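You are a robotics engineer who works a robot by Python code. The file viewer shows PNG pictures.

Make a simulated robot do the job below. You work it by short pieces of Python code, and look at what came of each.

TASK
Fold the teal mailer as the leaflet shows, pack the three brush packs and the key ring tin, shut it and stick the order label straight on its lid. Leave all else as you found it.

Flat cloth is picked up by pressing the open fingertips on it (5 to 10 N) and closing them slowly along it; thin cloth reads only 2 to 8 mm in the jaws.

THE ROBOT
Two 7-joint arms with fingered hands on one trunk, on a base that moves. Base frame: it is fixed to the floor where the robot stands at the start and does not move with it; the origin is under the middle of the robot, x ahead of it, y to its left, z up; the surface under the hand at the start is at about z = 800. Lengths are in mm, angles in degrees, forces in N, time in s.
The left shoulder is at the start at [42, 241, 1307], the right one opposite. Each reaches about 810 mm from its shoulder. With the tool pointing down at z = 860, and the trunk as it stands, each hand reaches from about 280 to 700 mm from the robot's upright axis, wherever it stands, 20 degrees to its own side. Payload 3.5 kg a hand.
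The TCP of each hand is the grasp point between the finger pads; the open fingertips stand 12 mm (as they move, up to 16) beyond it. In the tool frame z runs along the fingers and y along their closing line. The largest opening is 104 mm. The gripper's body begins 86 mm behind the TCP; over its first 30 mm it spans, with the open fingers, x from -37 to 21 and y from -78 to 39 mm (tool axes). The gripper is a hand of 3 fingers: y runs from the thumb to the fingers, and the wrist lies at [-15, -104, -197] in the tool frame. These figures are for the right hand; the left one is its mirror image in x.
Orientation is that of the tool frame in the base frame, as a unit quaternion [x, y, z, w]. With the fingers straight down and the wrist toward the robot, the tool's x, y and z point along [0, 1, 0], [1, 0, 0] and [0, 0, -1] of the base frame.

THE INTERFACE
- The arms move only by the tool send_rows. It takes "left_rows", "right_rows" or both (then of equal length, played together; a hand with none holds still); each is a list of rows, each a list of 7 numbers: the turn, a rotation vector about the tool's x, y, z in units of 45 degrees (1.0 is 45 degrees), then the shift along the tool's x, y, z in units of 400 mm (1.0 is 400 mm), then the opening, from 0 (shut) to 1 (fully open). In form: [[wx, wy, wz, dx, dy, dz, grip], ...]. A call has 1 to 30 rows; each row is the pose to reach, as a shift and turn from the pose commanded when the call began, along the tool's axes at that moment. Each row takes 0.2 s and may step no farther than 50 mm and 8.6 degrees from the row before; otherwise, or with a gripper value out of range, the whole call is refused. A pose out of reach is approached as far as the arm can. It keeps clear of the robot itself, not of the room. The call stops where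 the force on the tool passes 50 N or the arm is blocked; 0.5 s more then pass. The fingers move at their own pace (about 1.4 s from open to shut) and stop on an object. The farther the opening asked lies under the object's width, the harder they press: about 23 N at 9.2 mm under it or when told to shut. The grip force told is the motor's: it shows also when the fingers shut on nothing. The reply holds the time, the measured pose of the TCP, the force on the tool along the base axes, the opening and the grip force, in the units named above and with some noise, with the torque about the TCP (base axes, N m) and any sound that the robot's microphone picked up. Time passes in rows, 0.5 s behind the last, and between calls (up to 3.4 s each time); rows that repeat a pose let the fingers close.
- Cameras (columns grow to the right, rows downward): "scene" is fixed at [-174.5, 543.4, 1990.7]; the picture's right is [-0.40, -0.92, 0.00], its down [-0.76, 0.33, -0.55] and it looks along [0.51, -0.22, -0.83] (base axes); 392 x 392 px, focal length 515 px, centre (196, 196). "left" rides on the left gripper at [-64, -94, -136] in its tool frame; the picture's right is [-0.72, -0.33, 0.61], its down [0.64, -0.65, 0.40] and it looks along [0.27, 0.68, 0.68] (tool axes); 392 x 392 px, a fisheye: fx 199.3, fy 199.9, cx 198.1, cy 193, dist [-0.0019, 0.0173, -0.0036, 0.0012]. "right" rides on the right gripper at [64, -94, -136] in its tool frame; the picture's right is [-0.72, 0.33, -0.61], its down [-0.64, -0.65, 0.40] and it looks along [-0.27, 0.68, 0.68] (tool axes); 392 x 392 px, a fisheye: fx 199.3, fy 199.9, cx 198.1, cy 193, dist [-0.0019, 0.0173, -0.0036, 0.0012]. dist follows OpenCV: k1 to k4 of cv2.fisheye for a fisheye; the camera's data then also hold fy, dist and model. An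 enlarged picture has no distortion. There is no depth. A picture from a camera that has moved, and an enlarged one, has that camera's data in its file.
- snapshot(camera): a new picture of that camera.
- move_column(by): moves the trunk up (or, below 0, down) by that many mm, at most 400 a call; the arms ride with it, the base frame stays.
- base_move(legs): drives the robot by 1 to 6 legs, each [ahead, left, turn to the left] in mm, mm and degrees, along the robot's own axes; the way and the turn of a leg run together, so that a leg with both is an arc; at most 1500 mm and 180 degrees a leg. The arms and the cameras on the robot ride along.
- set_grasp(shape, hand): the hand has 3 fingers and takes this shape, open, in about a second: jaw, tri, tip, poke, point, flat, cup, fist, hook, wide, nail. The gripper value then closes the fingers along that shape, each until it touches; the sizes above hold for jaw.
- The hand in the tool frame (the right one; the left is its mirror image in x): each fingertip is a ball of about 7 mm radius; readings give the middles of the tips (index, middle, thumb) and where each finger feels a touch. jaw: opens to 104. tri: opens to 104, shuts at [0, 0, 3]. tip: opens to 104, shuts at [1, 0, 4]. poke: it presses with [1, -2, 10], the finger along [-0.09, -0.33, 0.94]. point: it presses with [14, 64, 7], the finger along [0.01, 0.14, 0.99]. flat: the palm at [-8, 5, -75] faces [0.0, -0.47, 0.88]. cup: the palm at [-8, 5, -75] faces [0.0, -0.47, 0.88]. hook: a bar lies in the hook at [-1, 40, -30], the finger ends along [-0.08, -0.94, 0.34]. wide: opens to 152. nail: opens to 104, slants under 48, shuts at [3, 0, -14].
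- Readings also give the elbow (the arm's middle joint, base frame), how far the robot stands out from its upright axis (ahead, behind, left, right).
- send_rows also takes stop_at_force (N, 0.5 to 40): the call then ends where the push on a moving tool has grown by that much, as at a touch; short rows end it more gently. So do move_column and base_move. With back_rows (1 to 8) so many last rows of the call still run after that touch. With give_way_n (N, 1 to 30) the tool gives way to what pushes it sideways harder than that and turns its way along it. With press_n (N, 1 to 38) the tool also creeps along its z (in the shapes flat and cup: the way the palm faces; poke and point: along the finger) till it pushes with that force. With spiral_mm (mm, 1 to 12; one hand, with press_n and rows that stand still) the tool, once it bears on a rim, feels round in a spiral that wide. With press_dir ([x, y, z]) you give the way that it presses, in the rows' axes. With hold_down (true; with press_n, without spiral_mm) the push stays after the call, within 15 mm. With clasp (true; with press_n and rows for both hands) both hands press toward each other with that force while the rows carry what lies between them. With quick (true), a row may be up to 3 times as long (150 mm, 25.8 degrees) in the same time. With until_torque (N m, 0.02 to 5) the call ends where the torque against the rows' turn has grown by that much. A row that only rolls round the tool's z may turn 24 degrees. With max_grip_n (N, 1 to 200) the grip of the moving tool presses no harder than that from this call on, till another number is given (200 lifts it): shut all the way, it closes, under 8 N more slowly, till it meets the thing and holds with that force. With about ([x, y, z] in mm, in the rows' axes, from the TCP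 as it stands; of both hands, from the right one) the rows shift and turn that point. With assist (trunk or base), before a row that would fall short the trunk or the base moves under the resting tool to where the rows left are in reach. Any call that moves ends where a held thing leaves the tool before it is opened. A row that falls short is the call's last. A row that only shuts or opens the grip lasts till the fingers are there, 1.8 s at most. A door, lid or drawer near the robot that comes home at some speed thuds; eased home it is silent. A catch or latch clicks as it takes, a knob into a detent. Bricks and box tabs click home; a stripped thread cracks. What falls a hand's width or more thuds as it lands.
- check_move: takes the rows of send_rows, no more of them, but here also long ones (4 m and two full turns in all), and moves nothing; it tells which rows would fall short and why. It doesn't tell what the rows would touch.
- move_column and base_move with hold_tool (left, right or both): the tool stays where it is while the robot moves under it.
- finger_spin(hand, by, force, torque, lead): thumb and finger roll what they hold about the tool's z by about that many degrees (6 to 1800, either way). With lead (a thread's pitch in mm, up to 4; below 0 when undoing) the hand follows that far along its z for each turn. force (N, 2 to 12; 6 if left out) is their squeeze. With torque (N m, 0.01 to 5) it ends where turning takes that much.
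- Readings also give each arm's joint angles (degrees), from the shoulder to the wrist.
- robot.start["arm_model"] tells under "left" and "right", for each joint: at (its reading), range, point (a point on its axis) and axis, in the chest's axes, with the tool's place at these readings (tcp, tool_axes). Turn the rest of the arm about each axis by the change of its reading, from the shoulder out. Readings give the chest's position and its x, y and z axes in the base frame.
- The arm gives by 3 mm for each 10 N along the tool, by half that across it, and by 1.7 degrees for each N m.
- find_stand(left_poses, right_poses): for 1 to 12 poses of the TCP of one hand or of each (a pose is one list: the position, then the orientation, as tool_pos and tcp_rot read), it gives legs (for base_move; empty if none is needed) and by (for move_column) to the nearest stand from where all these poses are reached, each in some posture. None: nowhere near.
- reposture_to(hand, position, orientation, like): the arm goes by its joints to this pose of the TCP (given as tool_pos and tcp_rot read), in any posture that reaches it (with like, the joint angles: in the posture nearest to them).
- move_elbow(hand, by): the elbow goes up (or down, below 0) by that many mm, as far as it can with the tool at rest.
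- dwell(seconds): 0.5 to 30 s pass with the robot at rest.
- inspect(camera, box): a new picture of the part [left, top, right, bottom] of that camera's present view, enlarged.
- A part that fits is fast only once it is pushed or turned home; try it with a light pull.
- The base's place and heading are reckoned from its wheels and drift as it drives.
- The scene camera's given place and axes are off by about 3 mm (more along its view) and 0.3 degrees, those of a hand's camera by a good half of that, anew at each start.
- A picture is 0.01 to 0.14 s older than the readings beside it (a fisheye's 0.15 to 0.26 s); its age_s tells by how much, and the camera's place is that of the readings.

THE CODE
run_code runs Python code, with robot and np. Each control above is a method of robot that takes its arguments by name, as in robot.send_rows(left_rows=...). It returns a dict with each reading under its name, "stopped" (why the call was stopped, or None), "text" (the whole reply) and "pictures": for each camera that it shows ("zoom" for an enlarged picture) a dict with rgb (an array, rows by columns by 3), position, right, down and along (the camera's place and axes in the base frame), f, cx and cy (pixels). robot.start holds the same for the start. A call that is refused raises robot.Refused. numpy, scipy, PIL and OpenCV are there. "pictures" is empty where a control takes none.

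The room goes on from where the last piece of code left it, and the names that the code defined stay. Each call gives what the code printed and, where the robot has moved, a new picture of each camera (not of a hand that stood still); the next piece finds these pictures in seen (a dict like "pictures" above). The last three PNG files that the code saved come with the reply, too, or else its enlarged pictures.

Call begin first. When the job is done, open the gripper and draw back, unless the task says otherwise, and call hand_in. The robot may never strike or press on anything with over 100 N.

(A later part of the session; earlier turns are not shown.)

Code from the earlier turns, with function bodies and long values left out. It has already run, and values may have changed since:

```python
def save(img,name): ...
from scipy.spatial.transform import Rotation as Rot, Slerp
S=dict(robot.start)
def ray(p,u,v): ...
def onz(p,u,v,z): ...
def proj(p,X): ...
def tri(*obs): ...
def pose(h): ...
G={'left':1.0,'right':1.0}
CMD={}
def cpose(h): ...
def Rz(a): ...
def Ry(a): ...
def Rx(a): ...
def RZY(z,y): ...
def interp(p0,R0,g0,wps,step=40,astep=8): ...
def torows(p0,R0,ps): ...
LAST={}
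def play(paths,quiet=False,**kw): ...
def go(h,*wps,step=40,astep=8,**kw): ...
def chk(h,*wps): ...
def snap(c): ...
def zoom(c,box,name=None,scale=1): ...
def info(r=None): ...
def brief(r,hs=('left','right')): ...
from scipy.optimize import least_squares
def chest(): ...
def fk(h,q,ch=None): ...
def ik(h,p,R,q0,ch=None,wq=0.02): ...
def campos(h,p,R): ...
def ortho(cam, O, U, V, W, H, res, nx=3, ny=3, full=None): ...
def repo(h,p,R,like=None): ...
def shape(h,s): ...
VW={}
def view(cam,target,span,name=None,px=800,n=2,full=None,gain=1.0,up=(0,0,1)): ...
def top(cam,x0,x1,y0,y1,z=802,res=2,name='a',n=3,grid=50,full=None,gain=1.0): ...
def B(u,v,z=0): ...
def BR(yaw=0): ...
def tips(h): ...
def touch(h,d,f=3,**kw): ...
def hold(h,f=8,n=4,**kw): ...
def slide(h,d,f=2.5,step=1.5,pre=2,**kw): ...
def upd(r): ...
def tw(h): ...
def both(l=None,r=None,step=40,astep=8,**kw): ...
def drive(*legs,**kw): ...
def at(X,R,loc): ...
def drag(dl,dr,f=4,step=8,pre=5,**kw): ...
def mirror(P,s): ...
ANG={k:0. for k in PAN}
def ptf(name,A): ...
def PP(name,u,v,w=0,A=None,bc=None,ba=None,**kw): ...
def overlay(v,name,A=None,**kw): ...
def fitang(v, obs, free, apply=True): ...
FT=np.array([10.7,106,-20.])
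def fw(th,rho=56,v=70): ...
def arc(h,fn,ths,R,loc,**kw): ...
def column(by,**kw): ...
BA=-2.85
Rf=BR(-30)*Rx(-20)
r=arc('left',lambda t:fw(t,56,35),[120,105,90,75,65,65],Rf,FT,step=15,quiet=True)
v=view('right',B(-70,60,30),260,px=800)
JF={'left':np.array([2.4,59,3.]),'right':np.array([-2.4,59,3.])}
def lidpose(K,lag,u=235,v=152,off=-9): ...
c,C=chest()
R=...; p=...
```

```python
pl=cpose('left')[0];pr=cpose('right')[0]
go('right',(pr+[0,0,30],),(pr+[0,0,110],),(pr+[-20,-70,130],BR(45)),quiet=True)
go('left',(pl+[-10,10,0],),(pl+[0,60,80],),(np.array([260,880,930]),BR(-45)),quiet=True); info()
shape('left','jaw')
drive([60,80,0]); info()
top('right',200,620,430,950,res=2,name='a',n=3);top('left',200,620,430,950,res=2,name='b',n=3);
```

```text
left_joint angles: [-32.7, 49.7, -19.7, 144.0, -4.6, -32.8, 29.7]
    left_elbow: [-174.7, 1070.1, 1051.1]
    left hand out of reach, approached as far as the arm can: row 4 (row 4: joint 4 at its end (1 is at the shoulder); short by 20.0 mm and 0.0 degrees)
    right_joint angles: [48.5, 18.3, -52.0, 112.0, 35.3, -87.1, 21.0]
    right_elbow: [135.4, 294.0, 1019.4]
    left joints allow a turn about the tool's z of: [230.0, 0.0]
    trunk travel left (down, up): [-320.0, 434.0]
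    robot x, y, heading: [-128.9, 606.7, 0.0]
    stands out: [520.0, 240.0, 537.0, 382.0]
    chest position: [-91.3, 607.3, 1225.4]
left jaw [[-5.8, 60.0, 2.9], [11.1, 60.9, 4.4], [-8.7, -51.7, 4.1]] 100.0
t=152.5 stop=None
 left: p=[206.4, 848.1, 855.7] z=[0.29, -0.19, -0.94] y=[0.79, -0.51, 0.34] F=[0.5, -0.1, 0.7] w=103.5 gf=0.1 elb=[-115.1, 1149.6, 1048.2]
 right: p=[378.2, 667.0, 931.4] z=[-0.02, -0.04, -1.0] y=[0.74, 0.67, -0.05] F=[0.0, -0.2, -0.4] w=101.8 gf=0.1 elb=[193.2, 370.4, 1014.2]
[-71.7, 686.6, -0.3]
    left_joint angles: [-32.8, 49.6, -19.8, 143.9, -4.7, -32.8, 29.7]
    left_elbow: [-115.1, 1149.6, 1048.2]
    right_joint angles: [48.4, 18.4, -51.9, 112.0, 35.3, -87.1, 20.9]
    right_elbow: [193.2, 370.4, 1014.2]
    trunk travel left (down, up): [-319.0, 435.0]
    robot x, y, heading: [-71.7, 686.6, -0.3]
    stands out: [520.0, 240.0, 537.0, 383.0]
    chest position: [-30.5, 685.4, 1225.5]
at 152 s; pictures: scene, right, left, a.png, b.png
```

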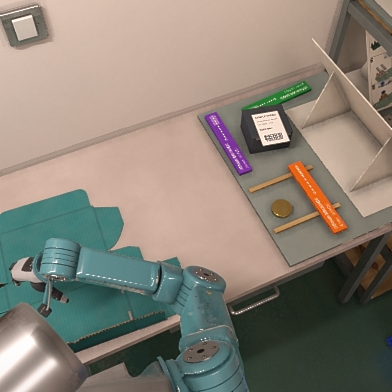

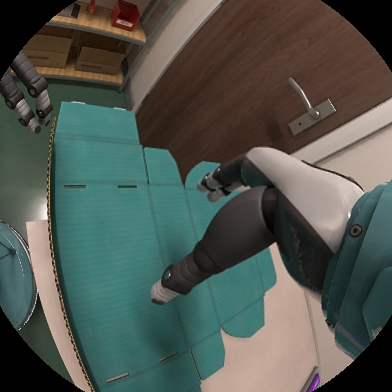

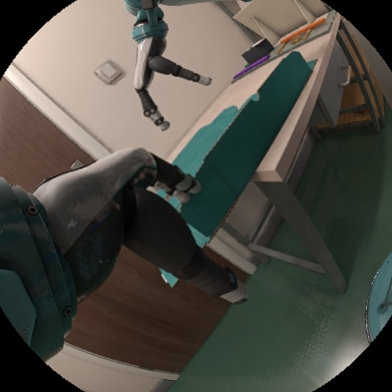

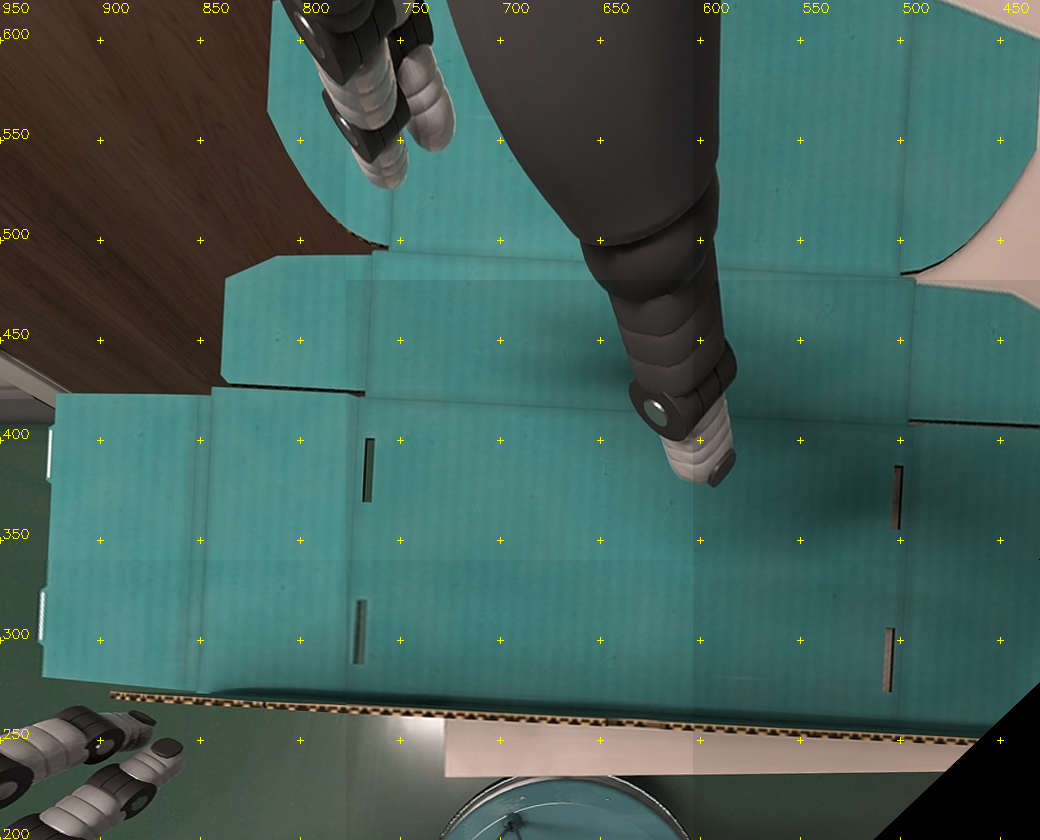

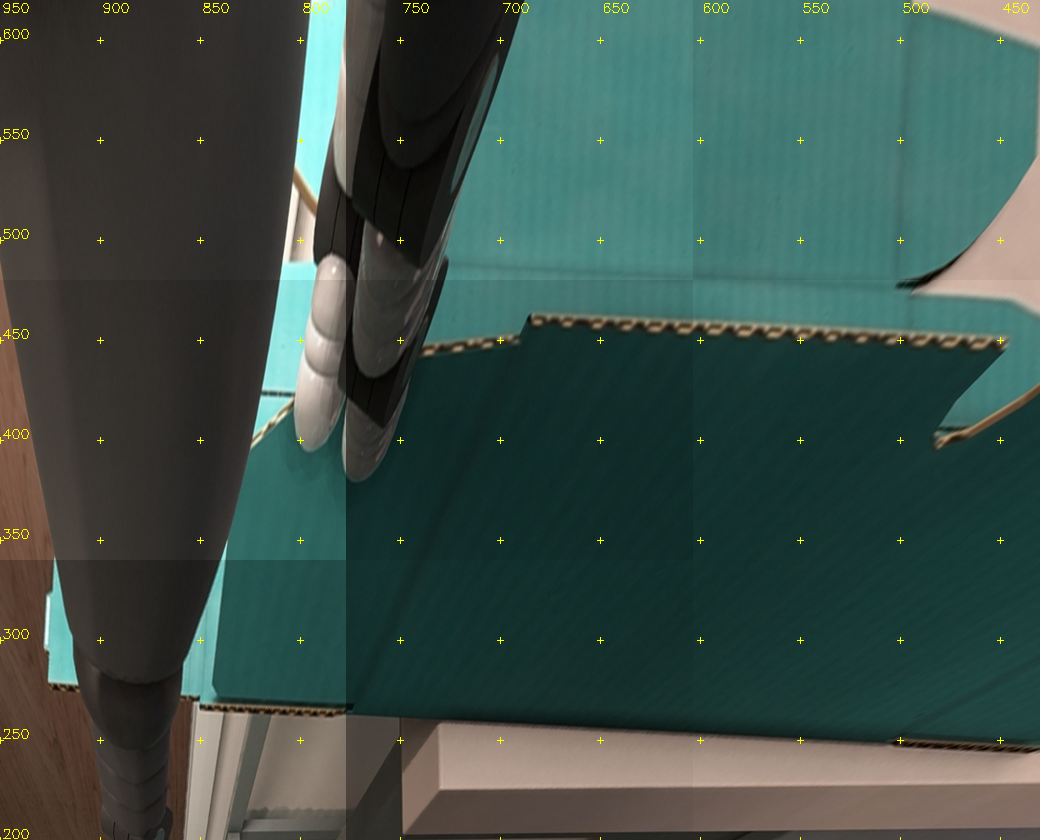

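```python
class Halt(Exception): pass
def play(paths,quiet=False,force=False,**kw):
    hs=list(paths); n=max(len(v) for v in paths.values())
    for h in hs: paths[h]=list(paths[h])+[paths[h][-1]]*(n-len(paths[h]))
    i=0
    while i<n:
        a={}
        for h in hs:
            p0,R0=cpose(h); a[h+'_rows']=torows(p0,R0,paths[h][i:i+30])
        if not force:
            t=robot.check_move(**a)['text']
            if 'would fall short' in t: raise Halt('check: '+t[:400])
        r=upd(robot.send_rows(**a,**kw)); LAST['r']=r
        short='out of reach' in r['text']
        for h in hs:
            p,R,g=paths[h][min(i+29,n-1)]; G[h]=g
            pm,Rm=pose(h)
            ok=r['stopped'] is None and not any(k in kw for k in('press_n','give_way_n')) and not short
            CMD[h]=(p,R) if ok else None
            if ok and np.linalg.norm(S[h+'_wrist_force'])<1.5 and np.linalg.norm(pm-p)>2.5 and i+30>=n: CMD[h]=None
        if short or 'leant' in r['text'] or (r['stopped'] and 'stop_at_force' not in kw):
            brief(r,hs)
            if not force: raise Halt('stopped/short')
        if r['stopped']: break
        i+=30
    if not quiet: brief(r,hs)
    else:
        known=('t:','left_','right_','trunk travel','robot x','stands out','chest ','stops so far','right joints allow','left joints allow')
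        for l in r['text'].split('\n'):
            if l and not l.startswith(known): print('  >'+l)
    return r
BC=np.array([337.6,635.5]);BA=-3.0
pl,Rl=cpose('left')
go('left',(pl+[-12,8,0],),(pl+[0,20,50],Rz(-10)*BR(-30)*Rx(-10)),(np.array([330,880,925]),BR(-50)*Rx(-10)))
print(S['left_joint angles'])
R=BR(20);p=at(B(-35,50,10),R,JF['right']);print(p)
go('right',(p+[0,0,110],R),(p+[0,0,6],R)); print(tips('right'))
hold('right',24,n=8); print(tips('right'),S['right_joint angles'])
```

```text
Traceback (most recent call last):
  File "code49", line 35, in <module>
    go('left',(pl+[-12,8,0],),(pl+[0,20,50],Rz(-10)*BR(-30)*Rx(-10)),(np.array([330,880,925]),BR(-50)*Rx(-10)))
    ~~^^^^^^^^^^^^^^^^^^^^^^^^^^^^^^^^^^^^^^^^^^^^^^^^^^^^^^^^^^^^^^^^^^^^^^^^^^^^^^^^^^^^^^^^^^^^^^^^^^^^^^^^^
  File "code5", line 57, in go
    return play({h:interp(p0,R0,G[h],wps,step,astep)},**kw)
  File "code49", line 13, in play
    if 'would fall short' in t: raise Halt('check: '+t[:400])
                                ^^^^^^^^^^^^^^^^^^^^^^^^^^^^^
Halt: check: left hand would fall short: row 1, 2, 3, 4, 5 (row 1: joint 4 at its end (1 is at the shoulder); short by 8.0 mm and 0.0 degrees; another posture of the arm reaches the last pose; with assist the robot looks for a place from which the rows are in reach)
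left fingertips at the last pose, as now bent (base frame): [[358.0, 831.0, 932.0], [372.0, 840.0, 931.0], [293.0, 926.0, 912.0]]
at 152 s; pictures: scene
```

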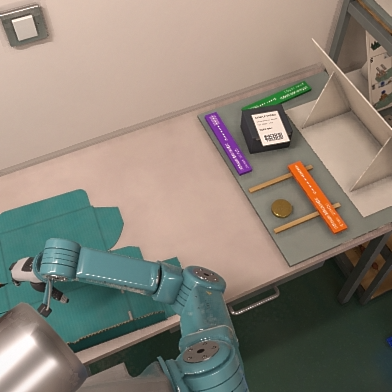

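```python
pl,Rl=cpose('left')
go('left',(pl+[-2,10,-4],),(pl+[0,90,-4],),(pl+[60,110,10],),(np.array([360,920,915]),BR(-50)*Rx(-10)))
print(S['left_joint angles'])
R=BR(20);p=at(B(-35,50,10),R,JF['right']);print(p)
go('right',(p+[0,0,110],R),(p+[0,0,6],R)); print(tips('right'))
hold('right',24,n=8); print(tips('right'),S['right_joint angles'])
```

```text
t=155.5 stop=None
 left: p=[358.5, 920.4, 914.1] z=[0.1, -0.14, -0.98] y=[0.6, -0.78, 0.17] F=[0.1, 0.6, 0.9] w=103.5 gf=0.0 elb=[66.3, 1207.4, 1124.7]
[33.4, 70.3, -44.4, 119.0, 79.4, -39.3, -17.0]
[248.1 672.3 813. ]
Traceback (most recent call last):
  File "code50", line 6, in <module>
    go('right',(p+[0,0,110],R),(p+[0,0,6],R)); print(tips('right'))
    ~~^^^^^^^^^^^^^^^^^^^^^^^^^^^^^^^^^^^^^^^
  File "code5", line 57, in go
    return play({h:interp(p0,R0,G[h],wps,step,astep)},**kw)
  File "code49", line 13, in play
    if 'would fall short' in t: raise Halt('check: '+t[:400])
                                ^^^^^^^^^^^^^^^^^^^^^^^^^^^^^
Halt: check: right hand would fall short: row 4, 5 (row 4: the arm would meet the robot's body; short by 8.0 mm and 2.0 degrees; another posture of the arm reaches the last pose; with assist the robot looks for a place from which the rows are in reach)
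right fingertips at the last pose, as now bent (base frame): [[303.0, 695.0, 816.0], [308.0, 678.0, 815.0], [191.0, 654.0, 818.0]]
at 155 s; pictures: scene, left
```

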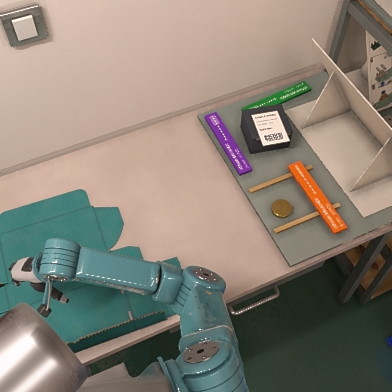

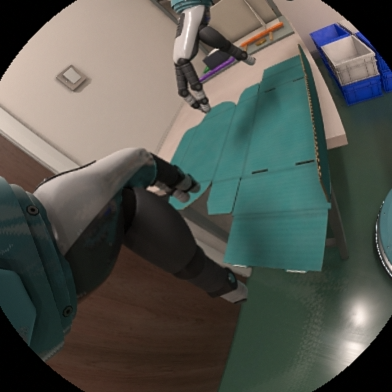

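```python
def ok(h,*wps,step=40):
    p0,R0=cpose(h); ps=interp(p0,R0,G[h],wps,step,8)
    if len(ps)>30: ps=interp(p0,R0,G[h],wps,150,25)
    t=robot.check_move(**{h+'_rows':torows(p0,R0,ps[:30])})['text'].split('\n')[0]
    return 'ok' if 'every row' in t else t[:170]
for yaw in(20,30,40,50):
    R=BR(yaw);p=at(B(-35,45,10),R,JF['right'])
    print(yaw,ok('right',(p+[0,0,85],R),(p+[0,0,6],R)))
```

```text
20 ok
30 right hand would fall short: row 4 (row 4: the arm would meet the robot's body; short by 4.0 mm and 0.0 degrees; another posture of the arm reaches the last pose; with as
40 ok
50 ok
at 155 s; pictures: scene
```

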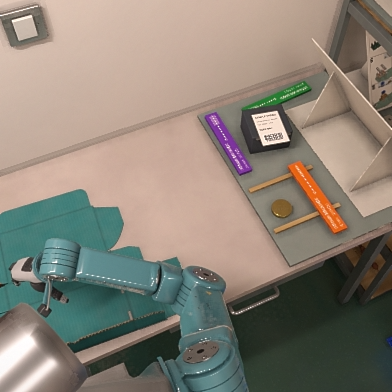

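```python
R=BR(40);p=at(B(-36,45,10),R,JF['right'])
go('right',(p+[0,0,85],R),(p+[0,0,6],R)); print(tips('right'))
hold('right',22,n=8); print(tips('right'),S['right_joint angles'])
p0,R0=lidpose(0,0,off=-22); z0=R0.apply([0,0,1]); print(p0,R0.as_matrix()*100)
pre=p0+[-50,110,0]
q,e,ea=ik('left',pre+[0,0,60],R0,[66,29,-89,53,-44,28,-77]);print(q,e,ea)
print(ok('left',(pre+[0,0,80],R0),(pre,R0),(p0,R0)))
```

```text
t=157.2 stop=None
 right: p=[254.4, 648.6, 818.7] z=[0.0, -0.01, -1.0] y=[0.8, 0.6, -0.0] F=[0.1, -0.1, -0.3] w=101.8 gf=0.1 elb=[77.4, 321.5, 962.6]
[[298.6 689.1 815.6]
 [308.2 675.4 814.2]
 [206.5 612.2 817.6]]
t=159.3 stop=None
 right: p=[254.8, 649.8, 810.8] z=[0.05, 0.02, -1.0] y=[0.8, 0.6, 0.05] F=[-6.7, -5.3, 22.9] w=101.4 gf=0.1 elb=[67.8, 315.9, 962.7]
[[299.  690.5 810.8]
 [306.9 675.8 810.1]
 [207.1 613.3 806.5]] [21.3, 30.6, -62.9, 126.2, 5.3, -70.2, 34.8]
[580.7 778.8 838.5] [[ -84.8    0.    53. ]
 [ -53.    -0.   -84.8]
 [   0.  -100.    -0. ]]
[ 69.1  50.8 -90.5  76.1 -44.8  27.9 -73. ] 0.005529002666199068 0.0016520662150131718
ok
at 159 s; pictures: scene, right
```

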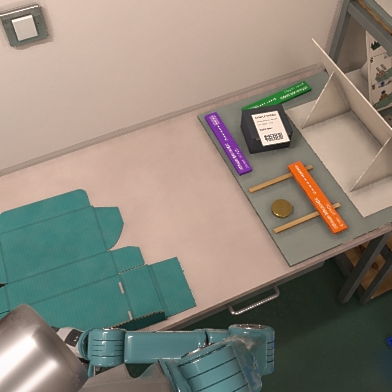

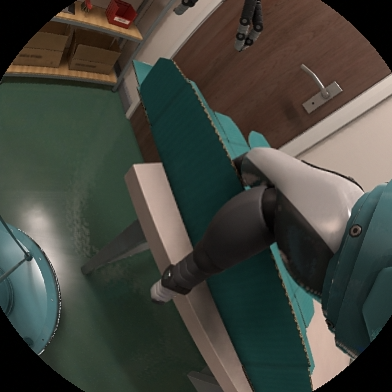

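```python
go('left',(pre+[0,0,80],R0),(pre,R0),(p0,R0),step=30); print(tips('left'),S['left_joint angles'])
r=go('left',*[lidpose(K,lag) for K,lag in((0,0),(5,3),(10,6),(20,12),(30,17),(40,20),(40,20),(40,20))],step=15); brief(r); print(tw('left'))
v=view('left',B(130,100,20),400,px=800);overlay(v,'a',dict(ANG,K=40,L=-20));VW['a']=v
```

```text
t=167.1 stop=None
 left: p=[578.4, 779.4, 839.5] z=[0.53, -0.85, 0.0] y=[0.01, 0.0, -1.0] F=[0.5, 0.0, -0.2] w=103.6 gf=0.1 elb=[205.5, 1012.2, 1024.0]
[[584.9 780.2 780.9]
 [571.9 770.4 780.4]
 [579.2 777.9 898.8]] [50.0, 20.8, -49.8, 51.2, 93.4, -40.6, 115.0]
t=169.8 stop=None
 left: p=[547.8, 771.3, 924.6] z=[0.44, -0.9, 0.0] y=[0.27, 0.13, -0.95] F=[1.1, 0.8, -1.8] w=102.6 gf=0.0 elb=[186.0, 1079.5, 1045.0]
t=169.8 stop=None
 left: p=[547.8, 771.3, 924.6] z=[0.44, -0.9, 0.0] y=[0.27, 0.13, -0.95] F=[1.1, 0.8, -1.8] w=102.6 gf=0.0 elb=[186.0, 1079.5, 1045.0]
 right: p=[259.0, 652.7, 811.4] z=[0.05, 0.03, -1.0] y=[0.8, 0.6, 0.06] F=[-0.6, -1.3, 23.0] w=101.5 gf=0.0 elb=[69.2, 314.2, 963.7]
[[546.9, 809.6, 889.6], [553.3, 768.8, 868.6], None]
at 170 s; pictures: scene, left, a.png
```

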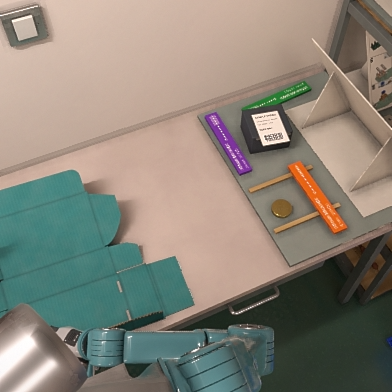

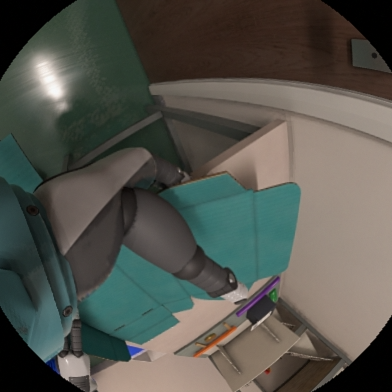

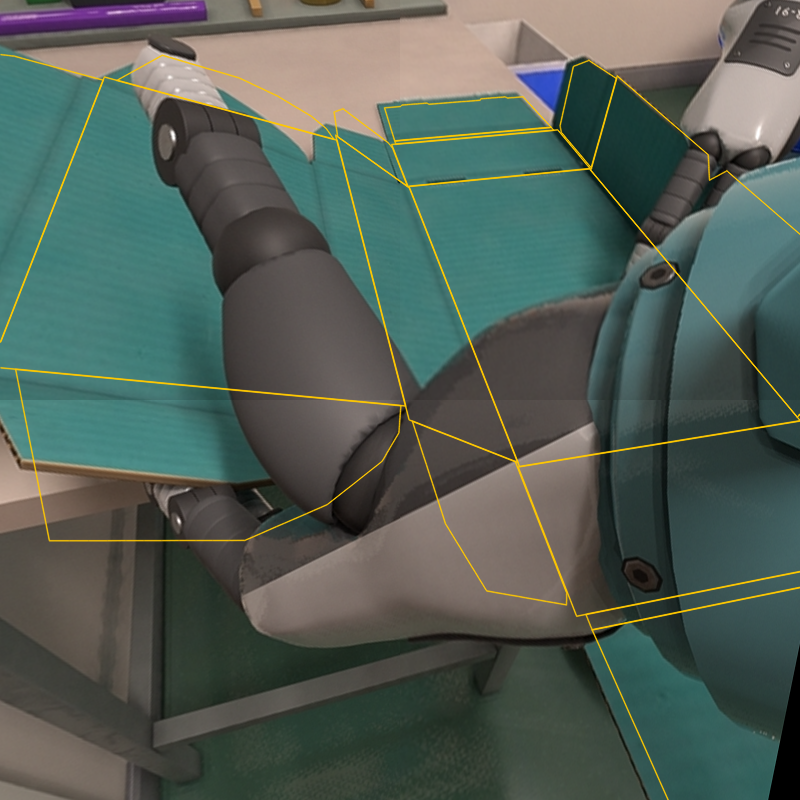

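```python
r=go('left',*[lidpose(K,15) for K in(45,55,65,75,85,95,95,95)],step=20); brief(r); print(tw('left'),S['left_joint angles'])
v=view('left',B(40,0,60),460,px=900);overlay(v,'a',dict(ANG,K=90,L=-15));VW['a']=v
v=view('right',B(60,100,100),460,px=700);overlay(v,'b',dict(ANG,K=90,L=-15));VW['b']=v
```

```text
t=173.1 stop=None
 left: p=[385.0, 776.5, 969.1] z=[0.17, -0.98, -0.0] y=[0.97, 0.17, -0.18] F=[1.4, 2.5, -0.3] w=101.3 gf=0.0 elb=[40.1, 1135.5, 1010.7]
t=173.1 stop=None
 left: p=[385.0, 776.5, 969.1] z=[0.17, -0.98, -0.0] y=[0.97, 0.17, -0.18] F=[1.4, 2.5, -0.3] w=101.3 gf=0.0 elb=[40.1, 1135.5, 1010.7]
 right: p=[259.0, 652.7, 811.4] z=[0.05, 0.03, -1.0] y=[0.8, 0.6, 0.06] F=[-1.3, -1.6, 23.4] w=101.5 gf=0.2 elb=[69.8, 313.5, 962.6]
[[430.8, 779.6, 966.3], None, None] [13.1, 47.5, -39.6, 115.4, 10.8, -3.8, 127.2]
at 173 s; pictures: scene, left, a.png, b.png
```

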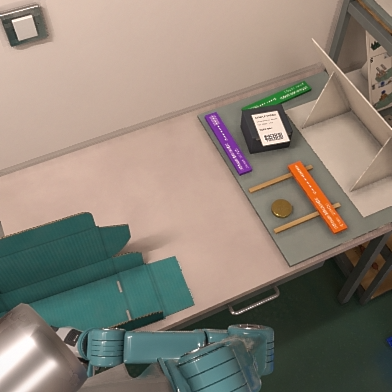

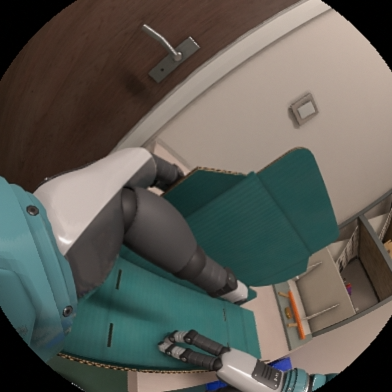

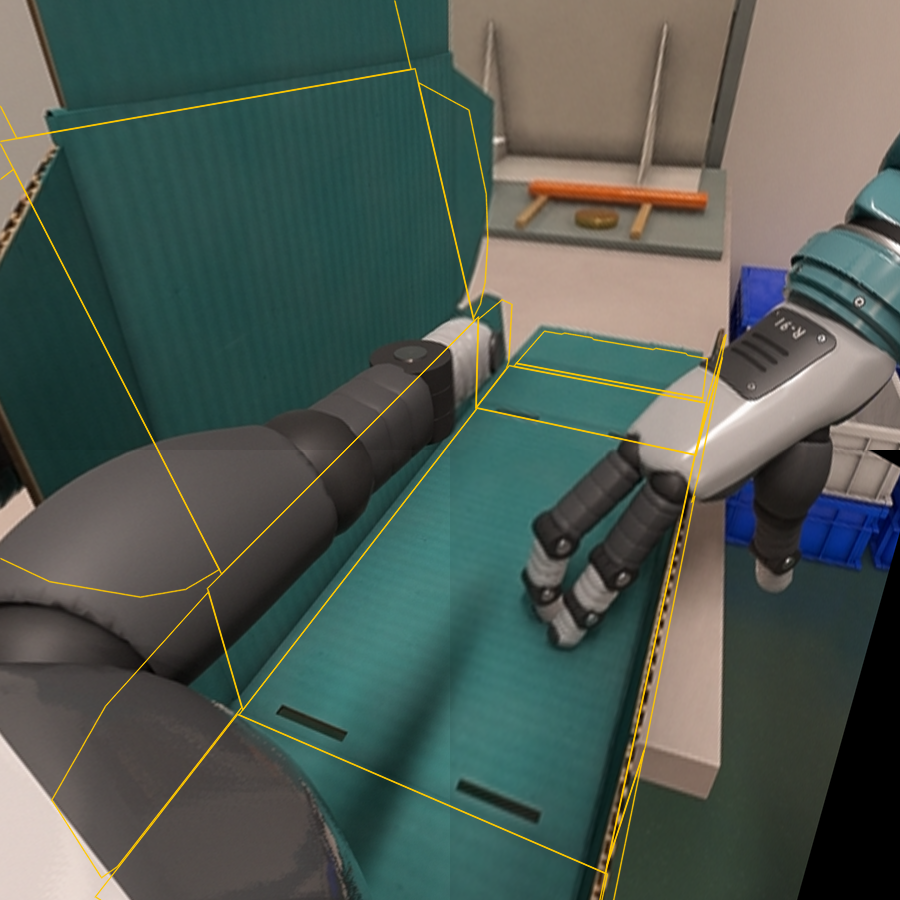

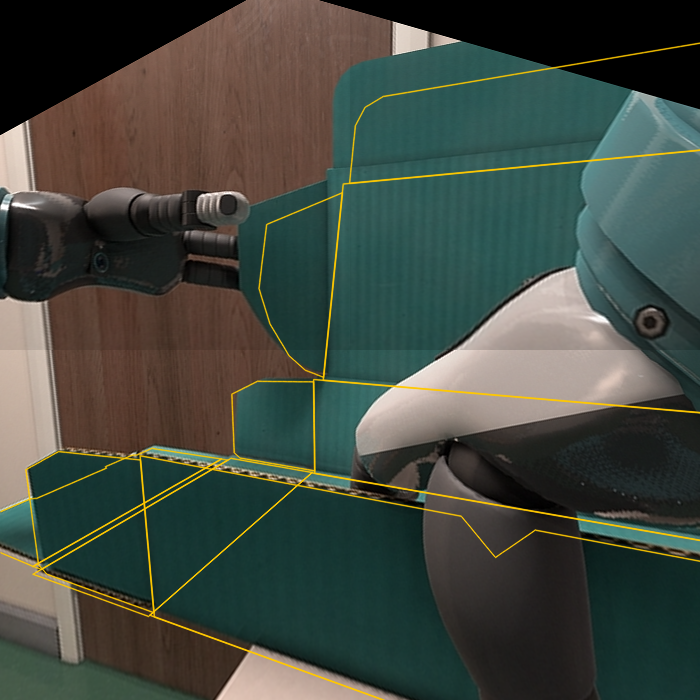

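```python
ANG['K']=85;ANG['L']=0
fitang(VW['a'],[('base',40.5,132.3,311,723),('base',-40.5,132.3,498,801),('base',40.5,-132.3,515,413),('L',299.5,127.7,48,112),('L',299.5,-127.7,451,54),('Ker',132,-208.5,497,296),
 ('L',299.5,127.7,328,169,'b'),('Kel',132,208.5,233,395,'b'),('Kel',144.5,184,257,381,'b')],['x','y','a','K','L'])
```

```text
{'x': np.float64(344.7), 'y': np.float64(633.0), 'a': np.float64(-1.8), 'K': np.float64(90.4), 'L': np.float64(-3.9)} res [2.4 1.  5.4 4.4 3.  4.8 1.3 1.6 2.5]
at 173 s; pictures: none, as the robot has not moved
```

```python
BC=np.array([343.,634.]);BA=-2.2
def lidpose(K,lag,u=235,v=152,off=-9):
    X=PP('Wl',u,v,off,K=K,L=-lag); phi=min(K-lag,92)
    az=-55-25*min(max(phi,0),90)/90+BA
    n=Rz(BA).apply([np.sin(np.radians(phi)),0,-np.cos(np.radians(phi))])
    R=RZY([np.cos(np.radians(az)),np.sin(np.radians(az)),0],n)
    return at(X,R,JF['left']),R
r=go('left',*[lidpose(K,4) for K in(95,102,110,116,122,122,122)],step=15); brief(r); print(tw('left'),tw('right'),S['left_joint angles'])
v=view('left',B(0,0,100),460,px=900);overlay(v,'a',dict(ANG,K=122,L=-4));VW['a']=v
v=view('right',B(20,100,100),400,px=700);overlay(v,'b',dict(ANG,K=122,L=-4));VW['b']=v
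```

```text
t=176.0 stop=None
 left: p=[296.8, 781.9, 942.8] z=[0.14, -0.99, 0.0] y=[0.99, 0.14, 0.03] F=[0.6, 1.0, 0.4] w=100.7 gf=0.1 elb=[-48.4, 1128.0, 996.3]
t=176.0 stop=None
 left: p=[296.8, 781.9, 942.8] z=[0.14, -0.99, 0.0] y=[0.99, 0.14, 0.03] F=[0.6, 1.0, 0.4] w=100.7 gf=0.1 elb=[-48.4, 1128.0, 996.3]
 right: p=[259.0, 652.7, 810.8] z=[0.05, 0.03, -1.0] y=[0.8, 0.6, 0.06] F=[-0.4, -0.6, 21.9] w=100.8 gf=0.0 elb=[69.8, 313.5, 962.6]
[[340.2, 781.8, 947.0], None, None] [None, [313.9, 683.0, 803.7], None] [-9.4, 43.8, -28.9, 117.7, 3.1, 12.0, 112.4]
at 176 s; pictures: scene, left, a.png, b.png
```

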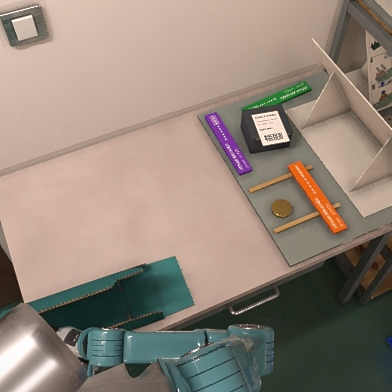

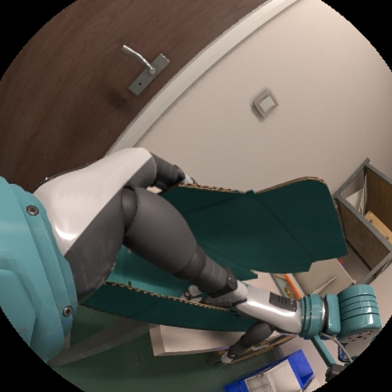

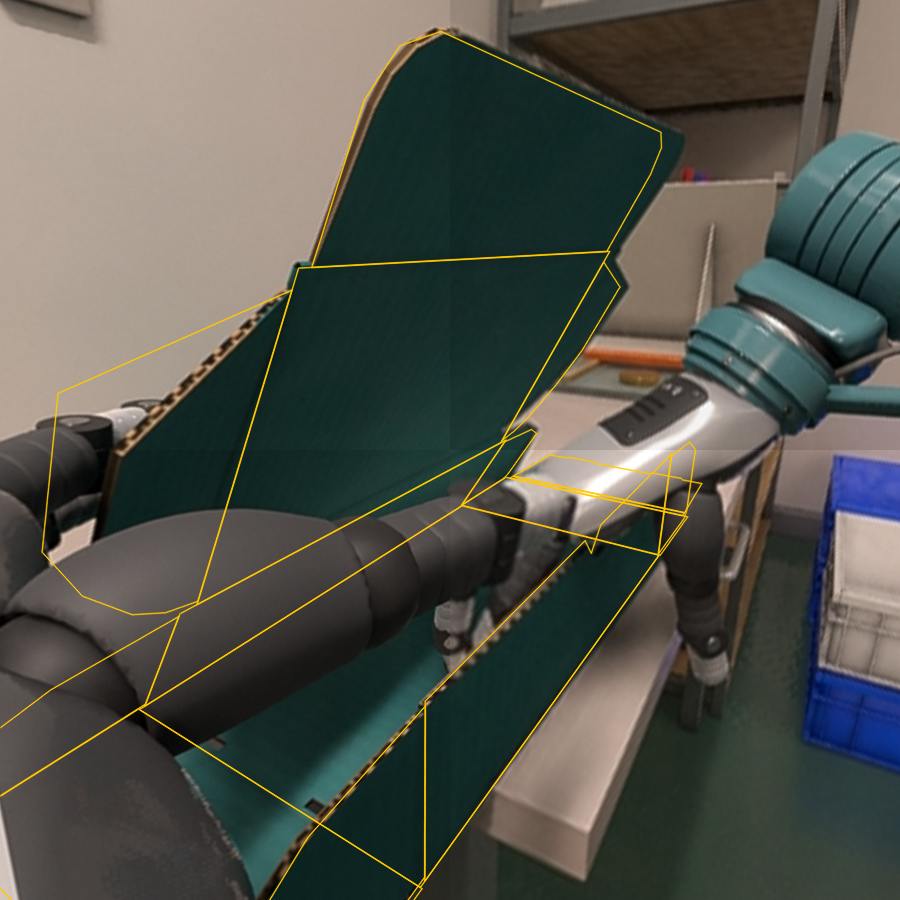

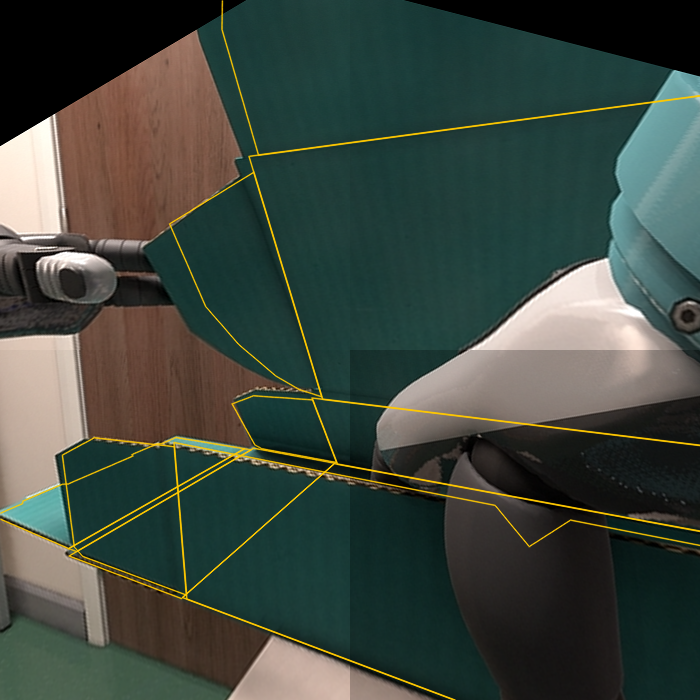

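```python
r=go('left',*[lidpose(K,4) for K in(127,132,132)],step=15); brief(r); print(tw('left'),tw('right'))
v=view('left',B(0,0,100),460,px=700);overlay(v,'a',dict(ANG,K=130,L=-2));VW['a']=v
r=go('left',*[lidpose(K,4) for K in(124,116,108,100,92,84,76,72,72)],step=30); print(tw('left'))
v=view('left',B(40,0,100),460,px=900);overlay(v,'b',dict(ANG,K=88,L=0));VW['b']=v
v=view('right',B(60,100,100),400,px=700);overlay(v,'c',dict(ANG,K=88,L=0));VW['c']=v
```

```text
t=176.8 stop=None
 left: p=[273.4, 781.5, 928.9] z=[0.14, -0.99, -0.0] y=[0.99, 0.14, 0.03] F=[2.3, 0.8, 0.9] w=100.5 gf=0.0 elb=[-68.7, 1117.0, 996.9]
t=176.8 stop=None
 left: p=[273.4, 781.5, 928.9] z=[0.14, -0.99, -0.0] y=[0.99, 0.14, 0.03] F=[2.3, 0.8, 0.9] w=100.5 gf=0.0 elb=[-68.7, 1117.0, 996.9]
 right: p=[258.9, 652.7, 811.2] z=[0.05, 0.03, -1.0] y=[0.8, 0.6, 0.06] F=[-0.8, -1.5, 22.8] w=101.5 gf=0.1 elb=[69.0, 315.1, 962.9]
[[316.9, 781.4, 931.7], [329.9, 784.4, 917.1], None] [None, [314.3, 682.7, 804.3], None]
t=179.5 stop=None
 left: p=[436.7, 771.3, 971.7] z=[0.24, -0.97, 0.0] y=[0.89, 0.22, -0.39] F=[0.8, 0.6, -0.4] w=99.5 gf=0.1 elb=[88.5, 1126.5, 1016.8]
[]
at 179 s; pictures: scene, left, a.png, b.png, c.png
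```

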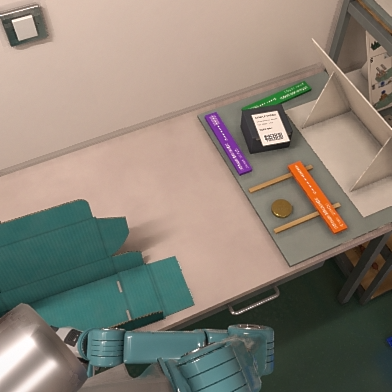

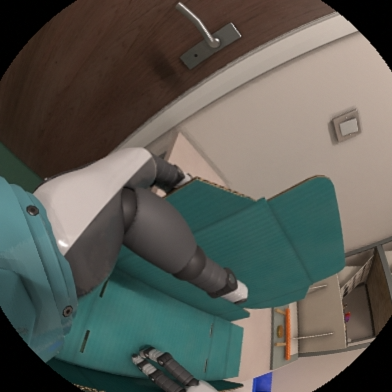

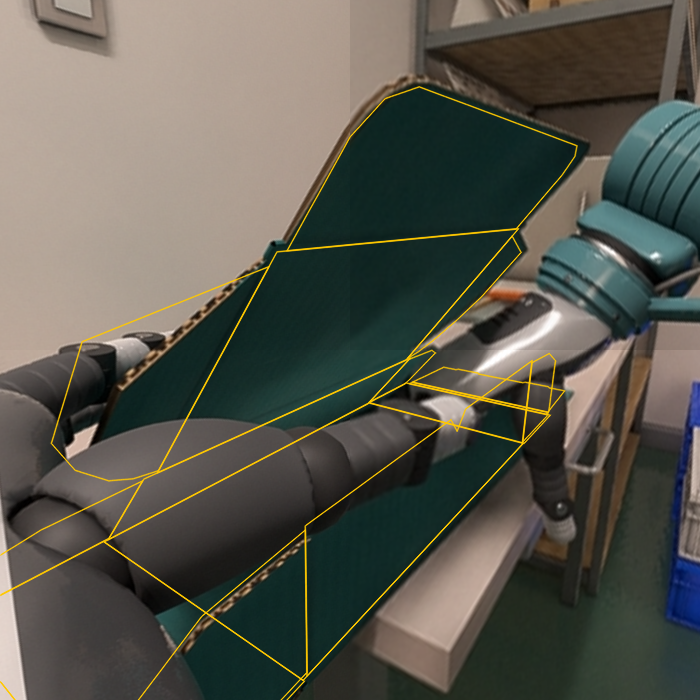

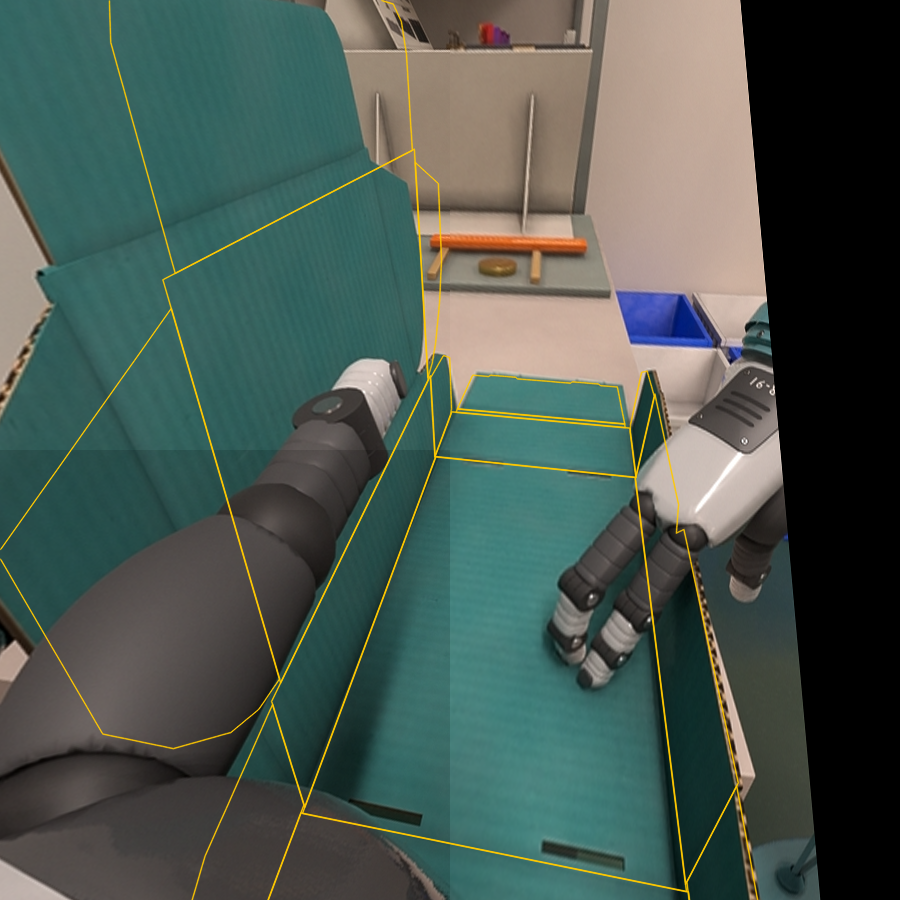

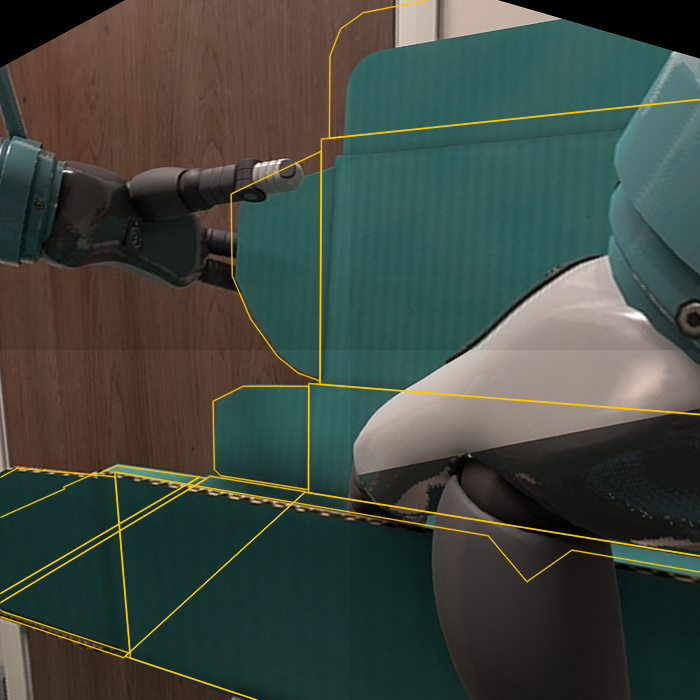

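```python
p,R=cpose('left')
go('left',(p+Rz(BA).apply([0,85,0]),),(np.array([350,850,930]),RZY([0.1,-1,-0.35],[1,0,0])))
v=view('left',B(0,0,40),330,px=1000,n=3);overlay(v,'b',dict(ANG,K=88,L=-15));VW['b']=v
v=view('left',B(90,0,150),400,px=700);overlay(v,'c',dict(ANG,K=88,L=-15));VW['c']=v
```

```text
t=181.5 stop=None
 left: p=[351.6, 850.4, 929.0] z=[0.09, -0.94, -0.33] y=[1.0, 0.09, 0.03] F=[0.2, 0.3, 0.7] w=99.5 gf=0.0 elb=[24.9, 1193.2, 1080.0]
at 181 s; pictures: scene, left, b.png, c.png
```

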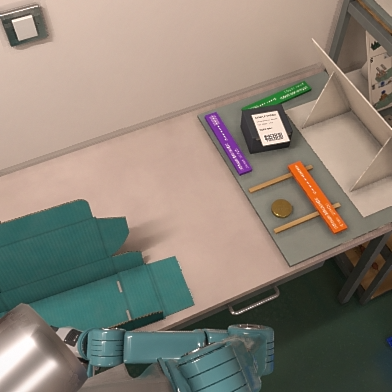

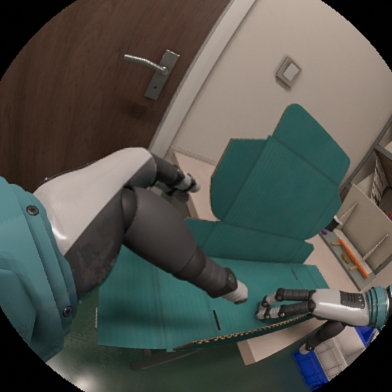

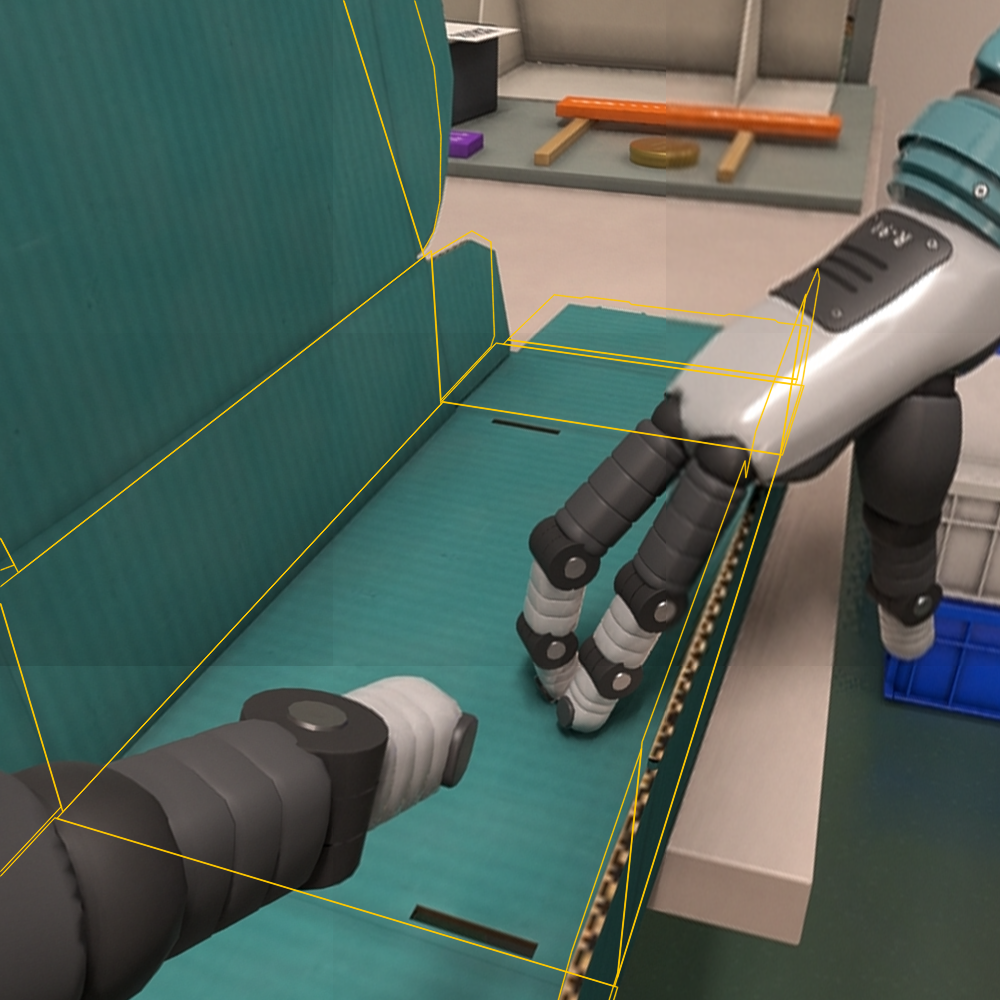

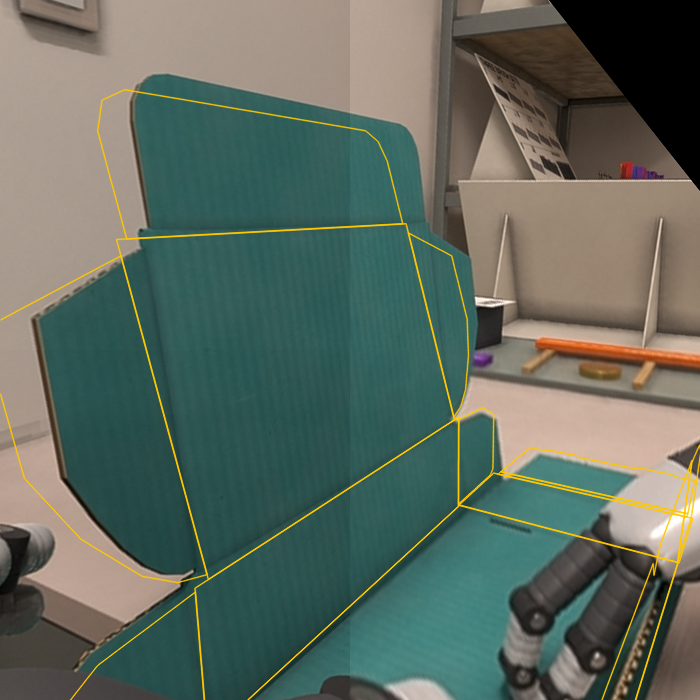

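```python
def fit2(obs,free,apply=True):
    # obs: {viewname:[(panel,u,v,px,py),...]}; each camera place gets a small error of its own
    keys=[]
    for n in obs:
        k=tuple(np.round(VW[n]['position'],-1))
        if not any(np.linalg.norm(np.array(k)-kk)<25 for kk in keys): keys.append(np.array(k))
    idx={n:int(np.argmin([np.linalg.norm(VW[n]['position']-kk) for kk in keys])) for n in obs}
    def unpack(x):
        A=dict(ANG);bc=BC.copy();ba=BA
        for k,a in zip(free,x):
            if k=='x':bc[0]=a
            elif k=='y':bc[1]=a
            elif k=='a':ba=a
            else:A[k]=a
        return A,bc,ba
    def f(x):
        A,bc,ba=unpack(x);e=[];ce=x[len(free):].reshape(-1,6)
        for n,L in obs.items():
            E=ce[idx[n]]
            for o in L:
                c,d=ray(VW[n],o[3],o[4]);d=Rot.from_rotvec(np.radians(E[:3])).apply(d);X=PP(o[0],o[1],o[2],o[5] if len(o)>5 else 0,A,bc,ba)-c-E[3:];e+=list(X-d*(X@d))
        return np.r_[e,(ce/[.4,.4,.4,2,2,2]).ravel()]
    x0=[BC[0] if k=='x' else BC[1] if k=='y' else BA if k=='a' else ANG[k] for k in free]+[0]*6*len(keys)
    s=least_squares(f,x0);n=sum(map(len,obs.values()))
    print({k:float(a) for k,a in zip(free,s.x.round(1))},'res',np.linalg.norm(s.fun[:3*n].reshape(-1,3),axis=1),'cam',s.x[len(free):])
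    if apply:
        A,bc,ba=unpack(s.x);ANG.update(A);globals()['BC']=bc;globals()['BA']=ba
fit2({'b':[('base',56.5,-132.3,493,421),('base',24.5,-132.3,559,433),('base',-24.5,132.3,413,912),('base',-56.5,132.3,535,950),('Ir',71,-290.5,569,304),('Or',78,-212.5,511,350),
('Ker',132,-208.5,494,251),('Ker',144.5,-184,468,239),('Ker',83,-208.5,509,343),('F',-149.8,135.5,651,762)],'c':[('L',299.5,127.7,140,231),('L',299.5,-127.7,427,222),('K',149.8,135.5,194,587)]},['x','y','a','K','L','F'])
```

```text
{'x': 339.0, 'y': 632.8, 'a': -3.2, 'K': 81.9, 'L': -2.2, 'F': 87.8} res [0.1 0.4 0.6 0.7 0.6 0.8 0.9 2.2 1.1 1.2 1.4 1.  2.9] cam [-0.4  0.2  0.   0.  -0.   0.8]
at 181 s; pictures: none, as the robot has not moved
```

```python
def dwell(s):
    r=upd(robot.dwell(seconds=s)); LAST['r']=r; return r
p0,R0=lidpose(72,4)
go('left',(p0+Rz(BA).apply([0,80,0]),R0),(p0,R0),quiet=True)
r=go('left',*[lidpose(K,4) for K in(80,90,100,110,118,125,130)],step=25); 
r=go('left',*[lidpose(K,4) for K in(132,132,132)],step=25); brief(r); print(tw('left'),tw('right'))
v=view('left',B(-80,0,170),300,px=700);overlay(v,'a',dict(ANG,K=130,L=-2));VW['a']=v
v=view('right',B(20,100,100),400,px=700);overlay(v,'c',dict(ANG,K=130,L=-2));VW['c']=v
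```

```text
t=186.0 stop=None
 left: p=[277.6, 780.5, 932.0] z=[0.12, -0.99, 0.0] y=[0.99, 0.12, 0.03] F=[2.3, 0.4, -1.4] w=103.7 gf=0.1 elb=[-62.7, 1122.7, 999.1]
t=186.8 stop=None
 left: p=[273.3, 782.2, 928.1] z=[0.12, -0.99, 0.0] y=[0.99, 0.12, 0.03] F=[2.3, 2.8, 0.9] w=103.7 gf=0.0 elb=[-65.3, 1125.0, 998.8]
t=186.8 stop=None
 left: p=[273.3, 782.2, 928.1] z=[0.12, -0.99, 0.0] y=[0.99, 0.12, 0.03] F=[2.3, 2.8, 0.9] w=103.7 gf=0.0 elb=[-65.3, 1125.0, 998.8]
 right: p=[258.0, 652.5, 810.8] z=[0.05, 0.03, -1.0] y=[0.8, 0.6, 0.06] F=[0.4, -0.9, 23.3] w=101.0 gf=0.1 elb=[67.8, 315.4, 965.2]
[None, [328.4, 784.3, 914.8], None] [None, [312.6, 683.0, 803.3], None]
at 187 s; pictures: scene, left, a.png, c.png
```

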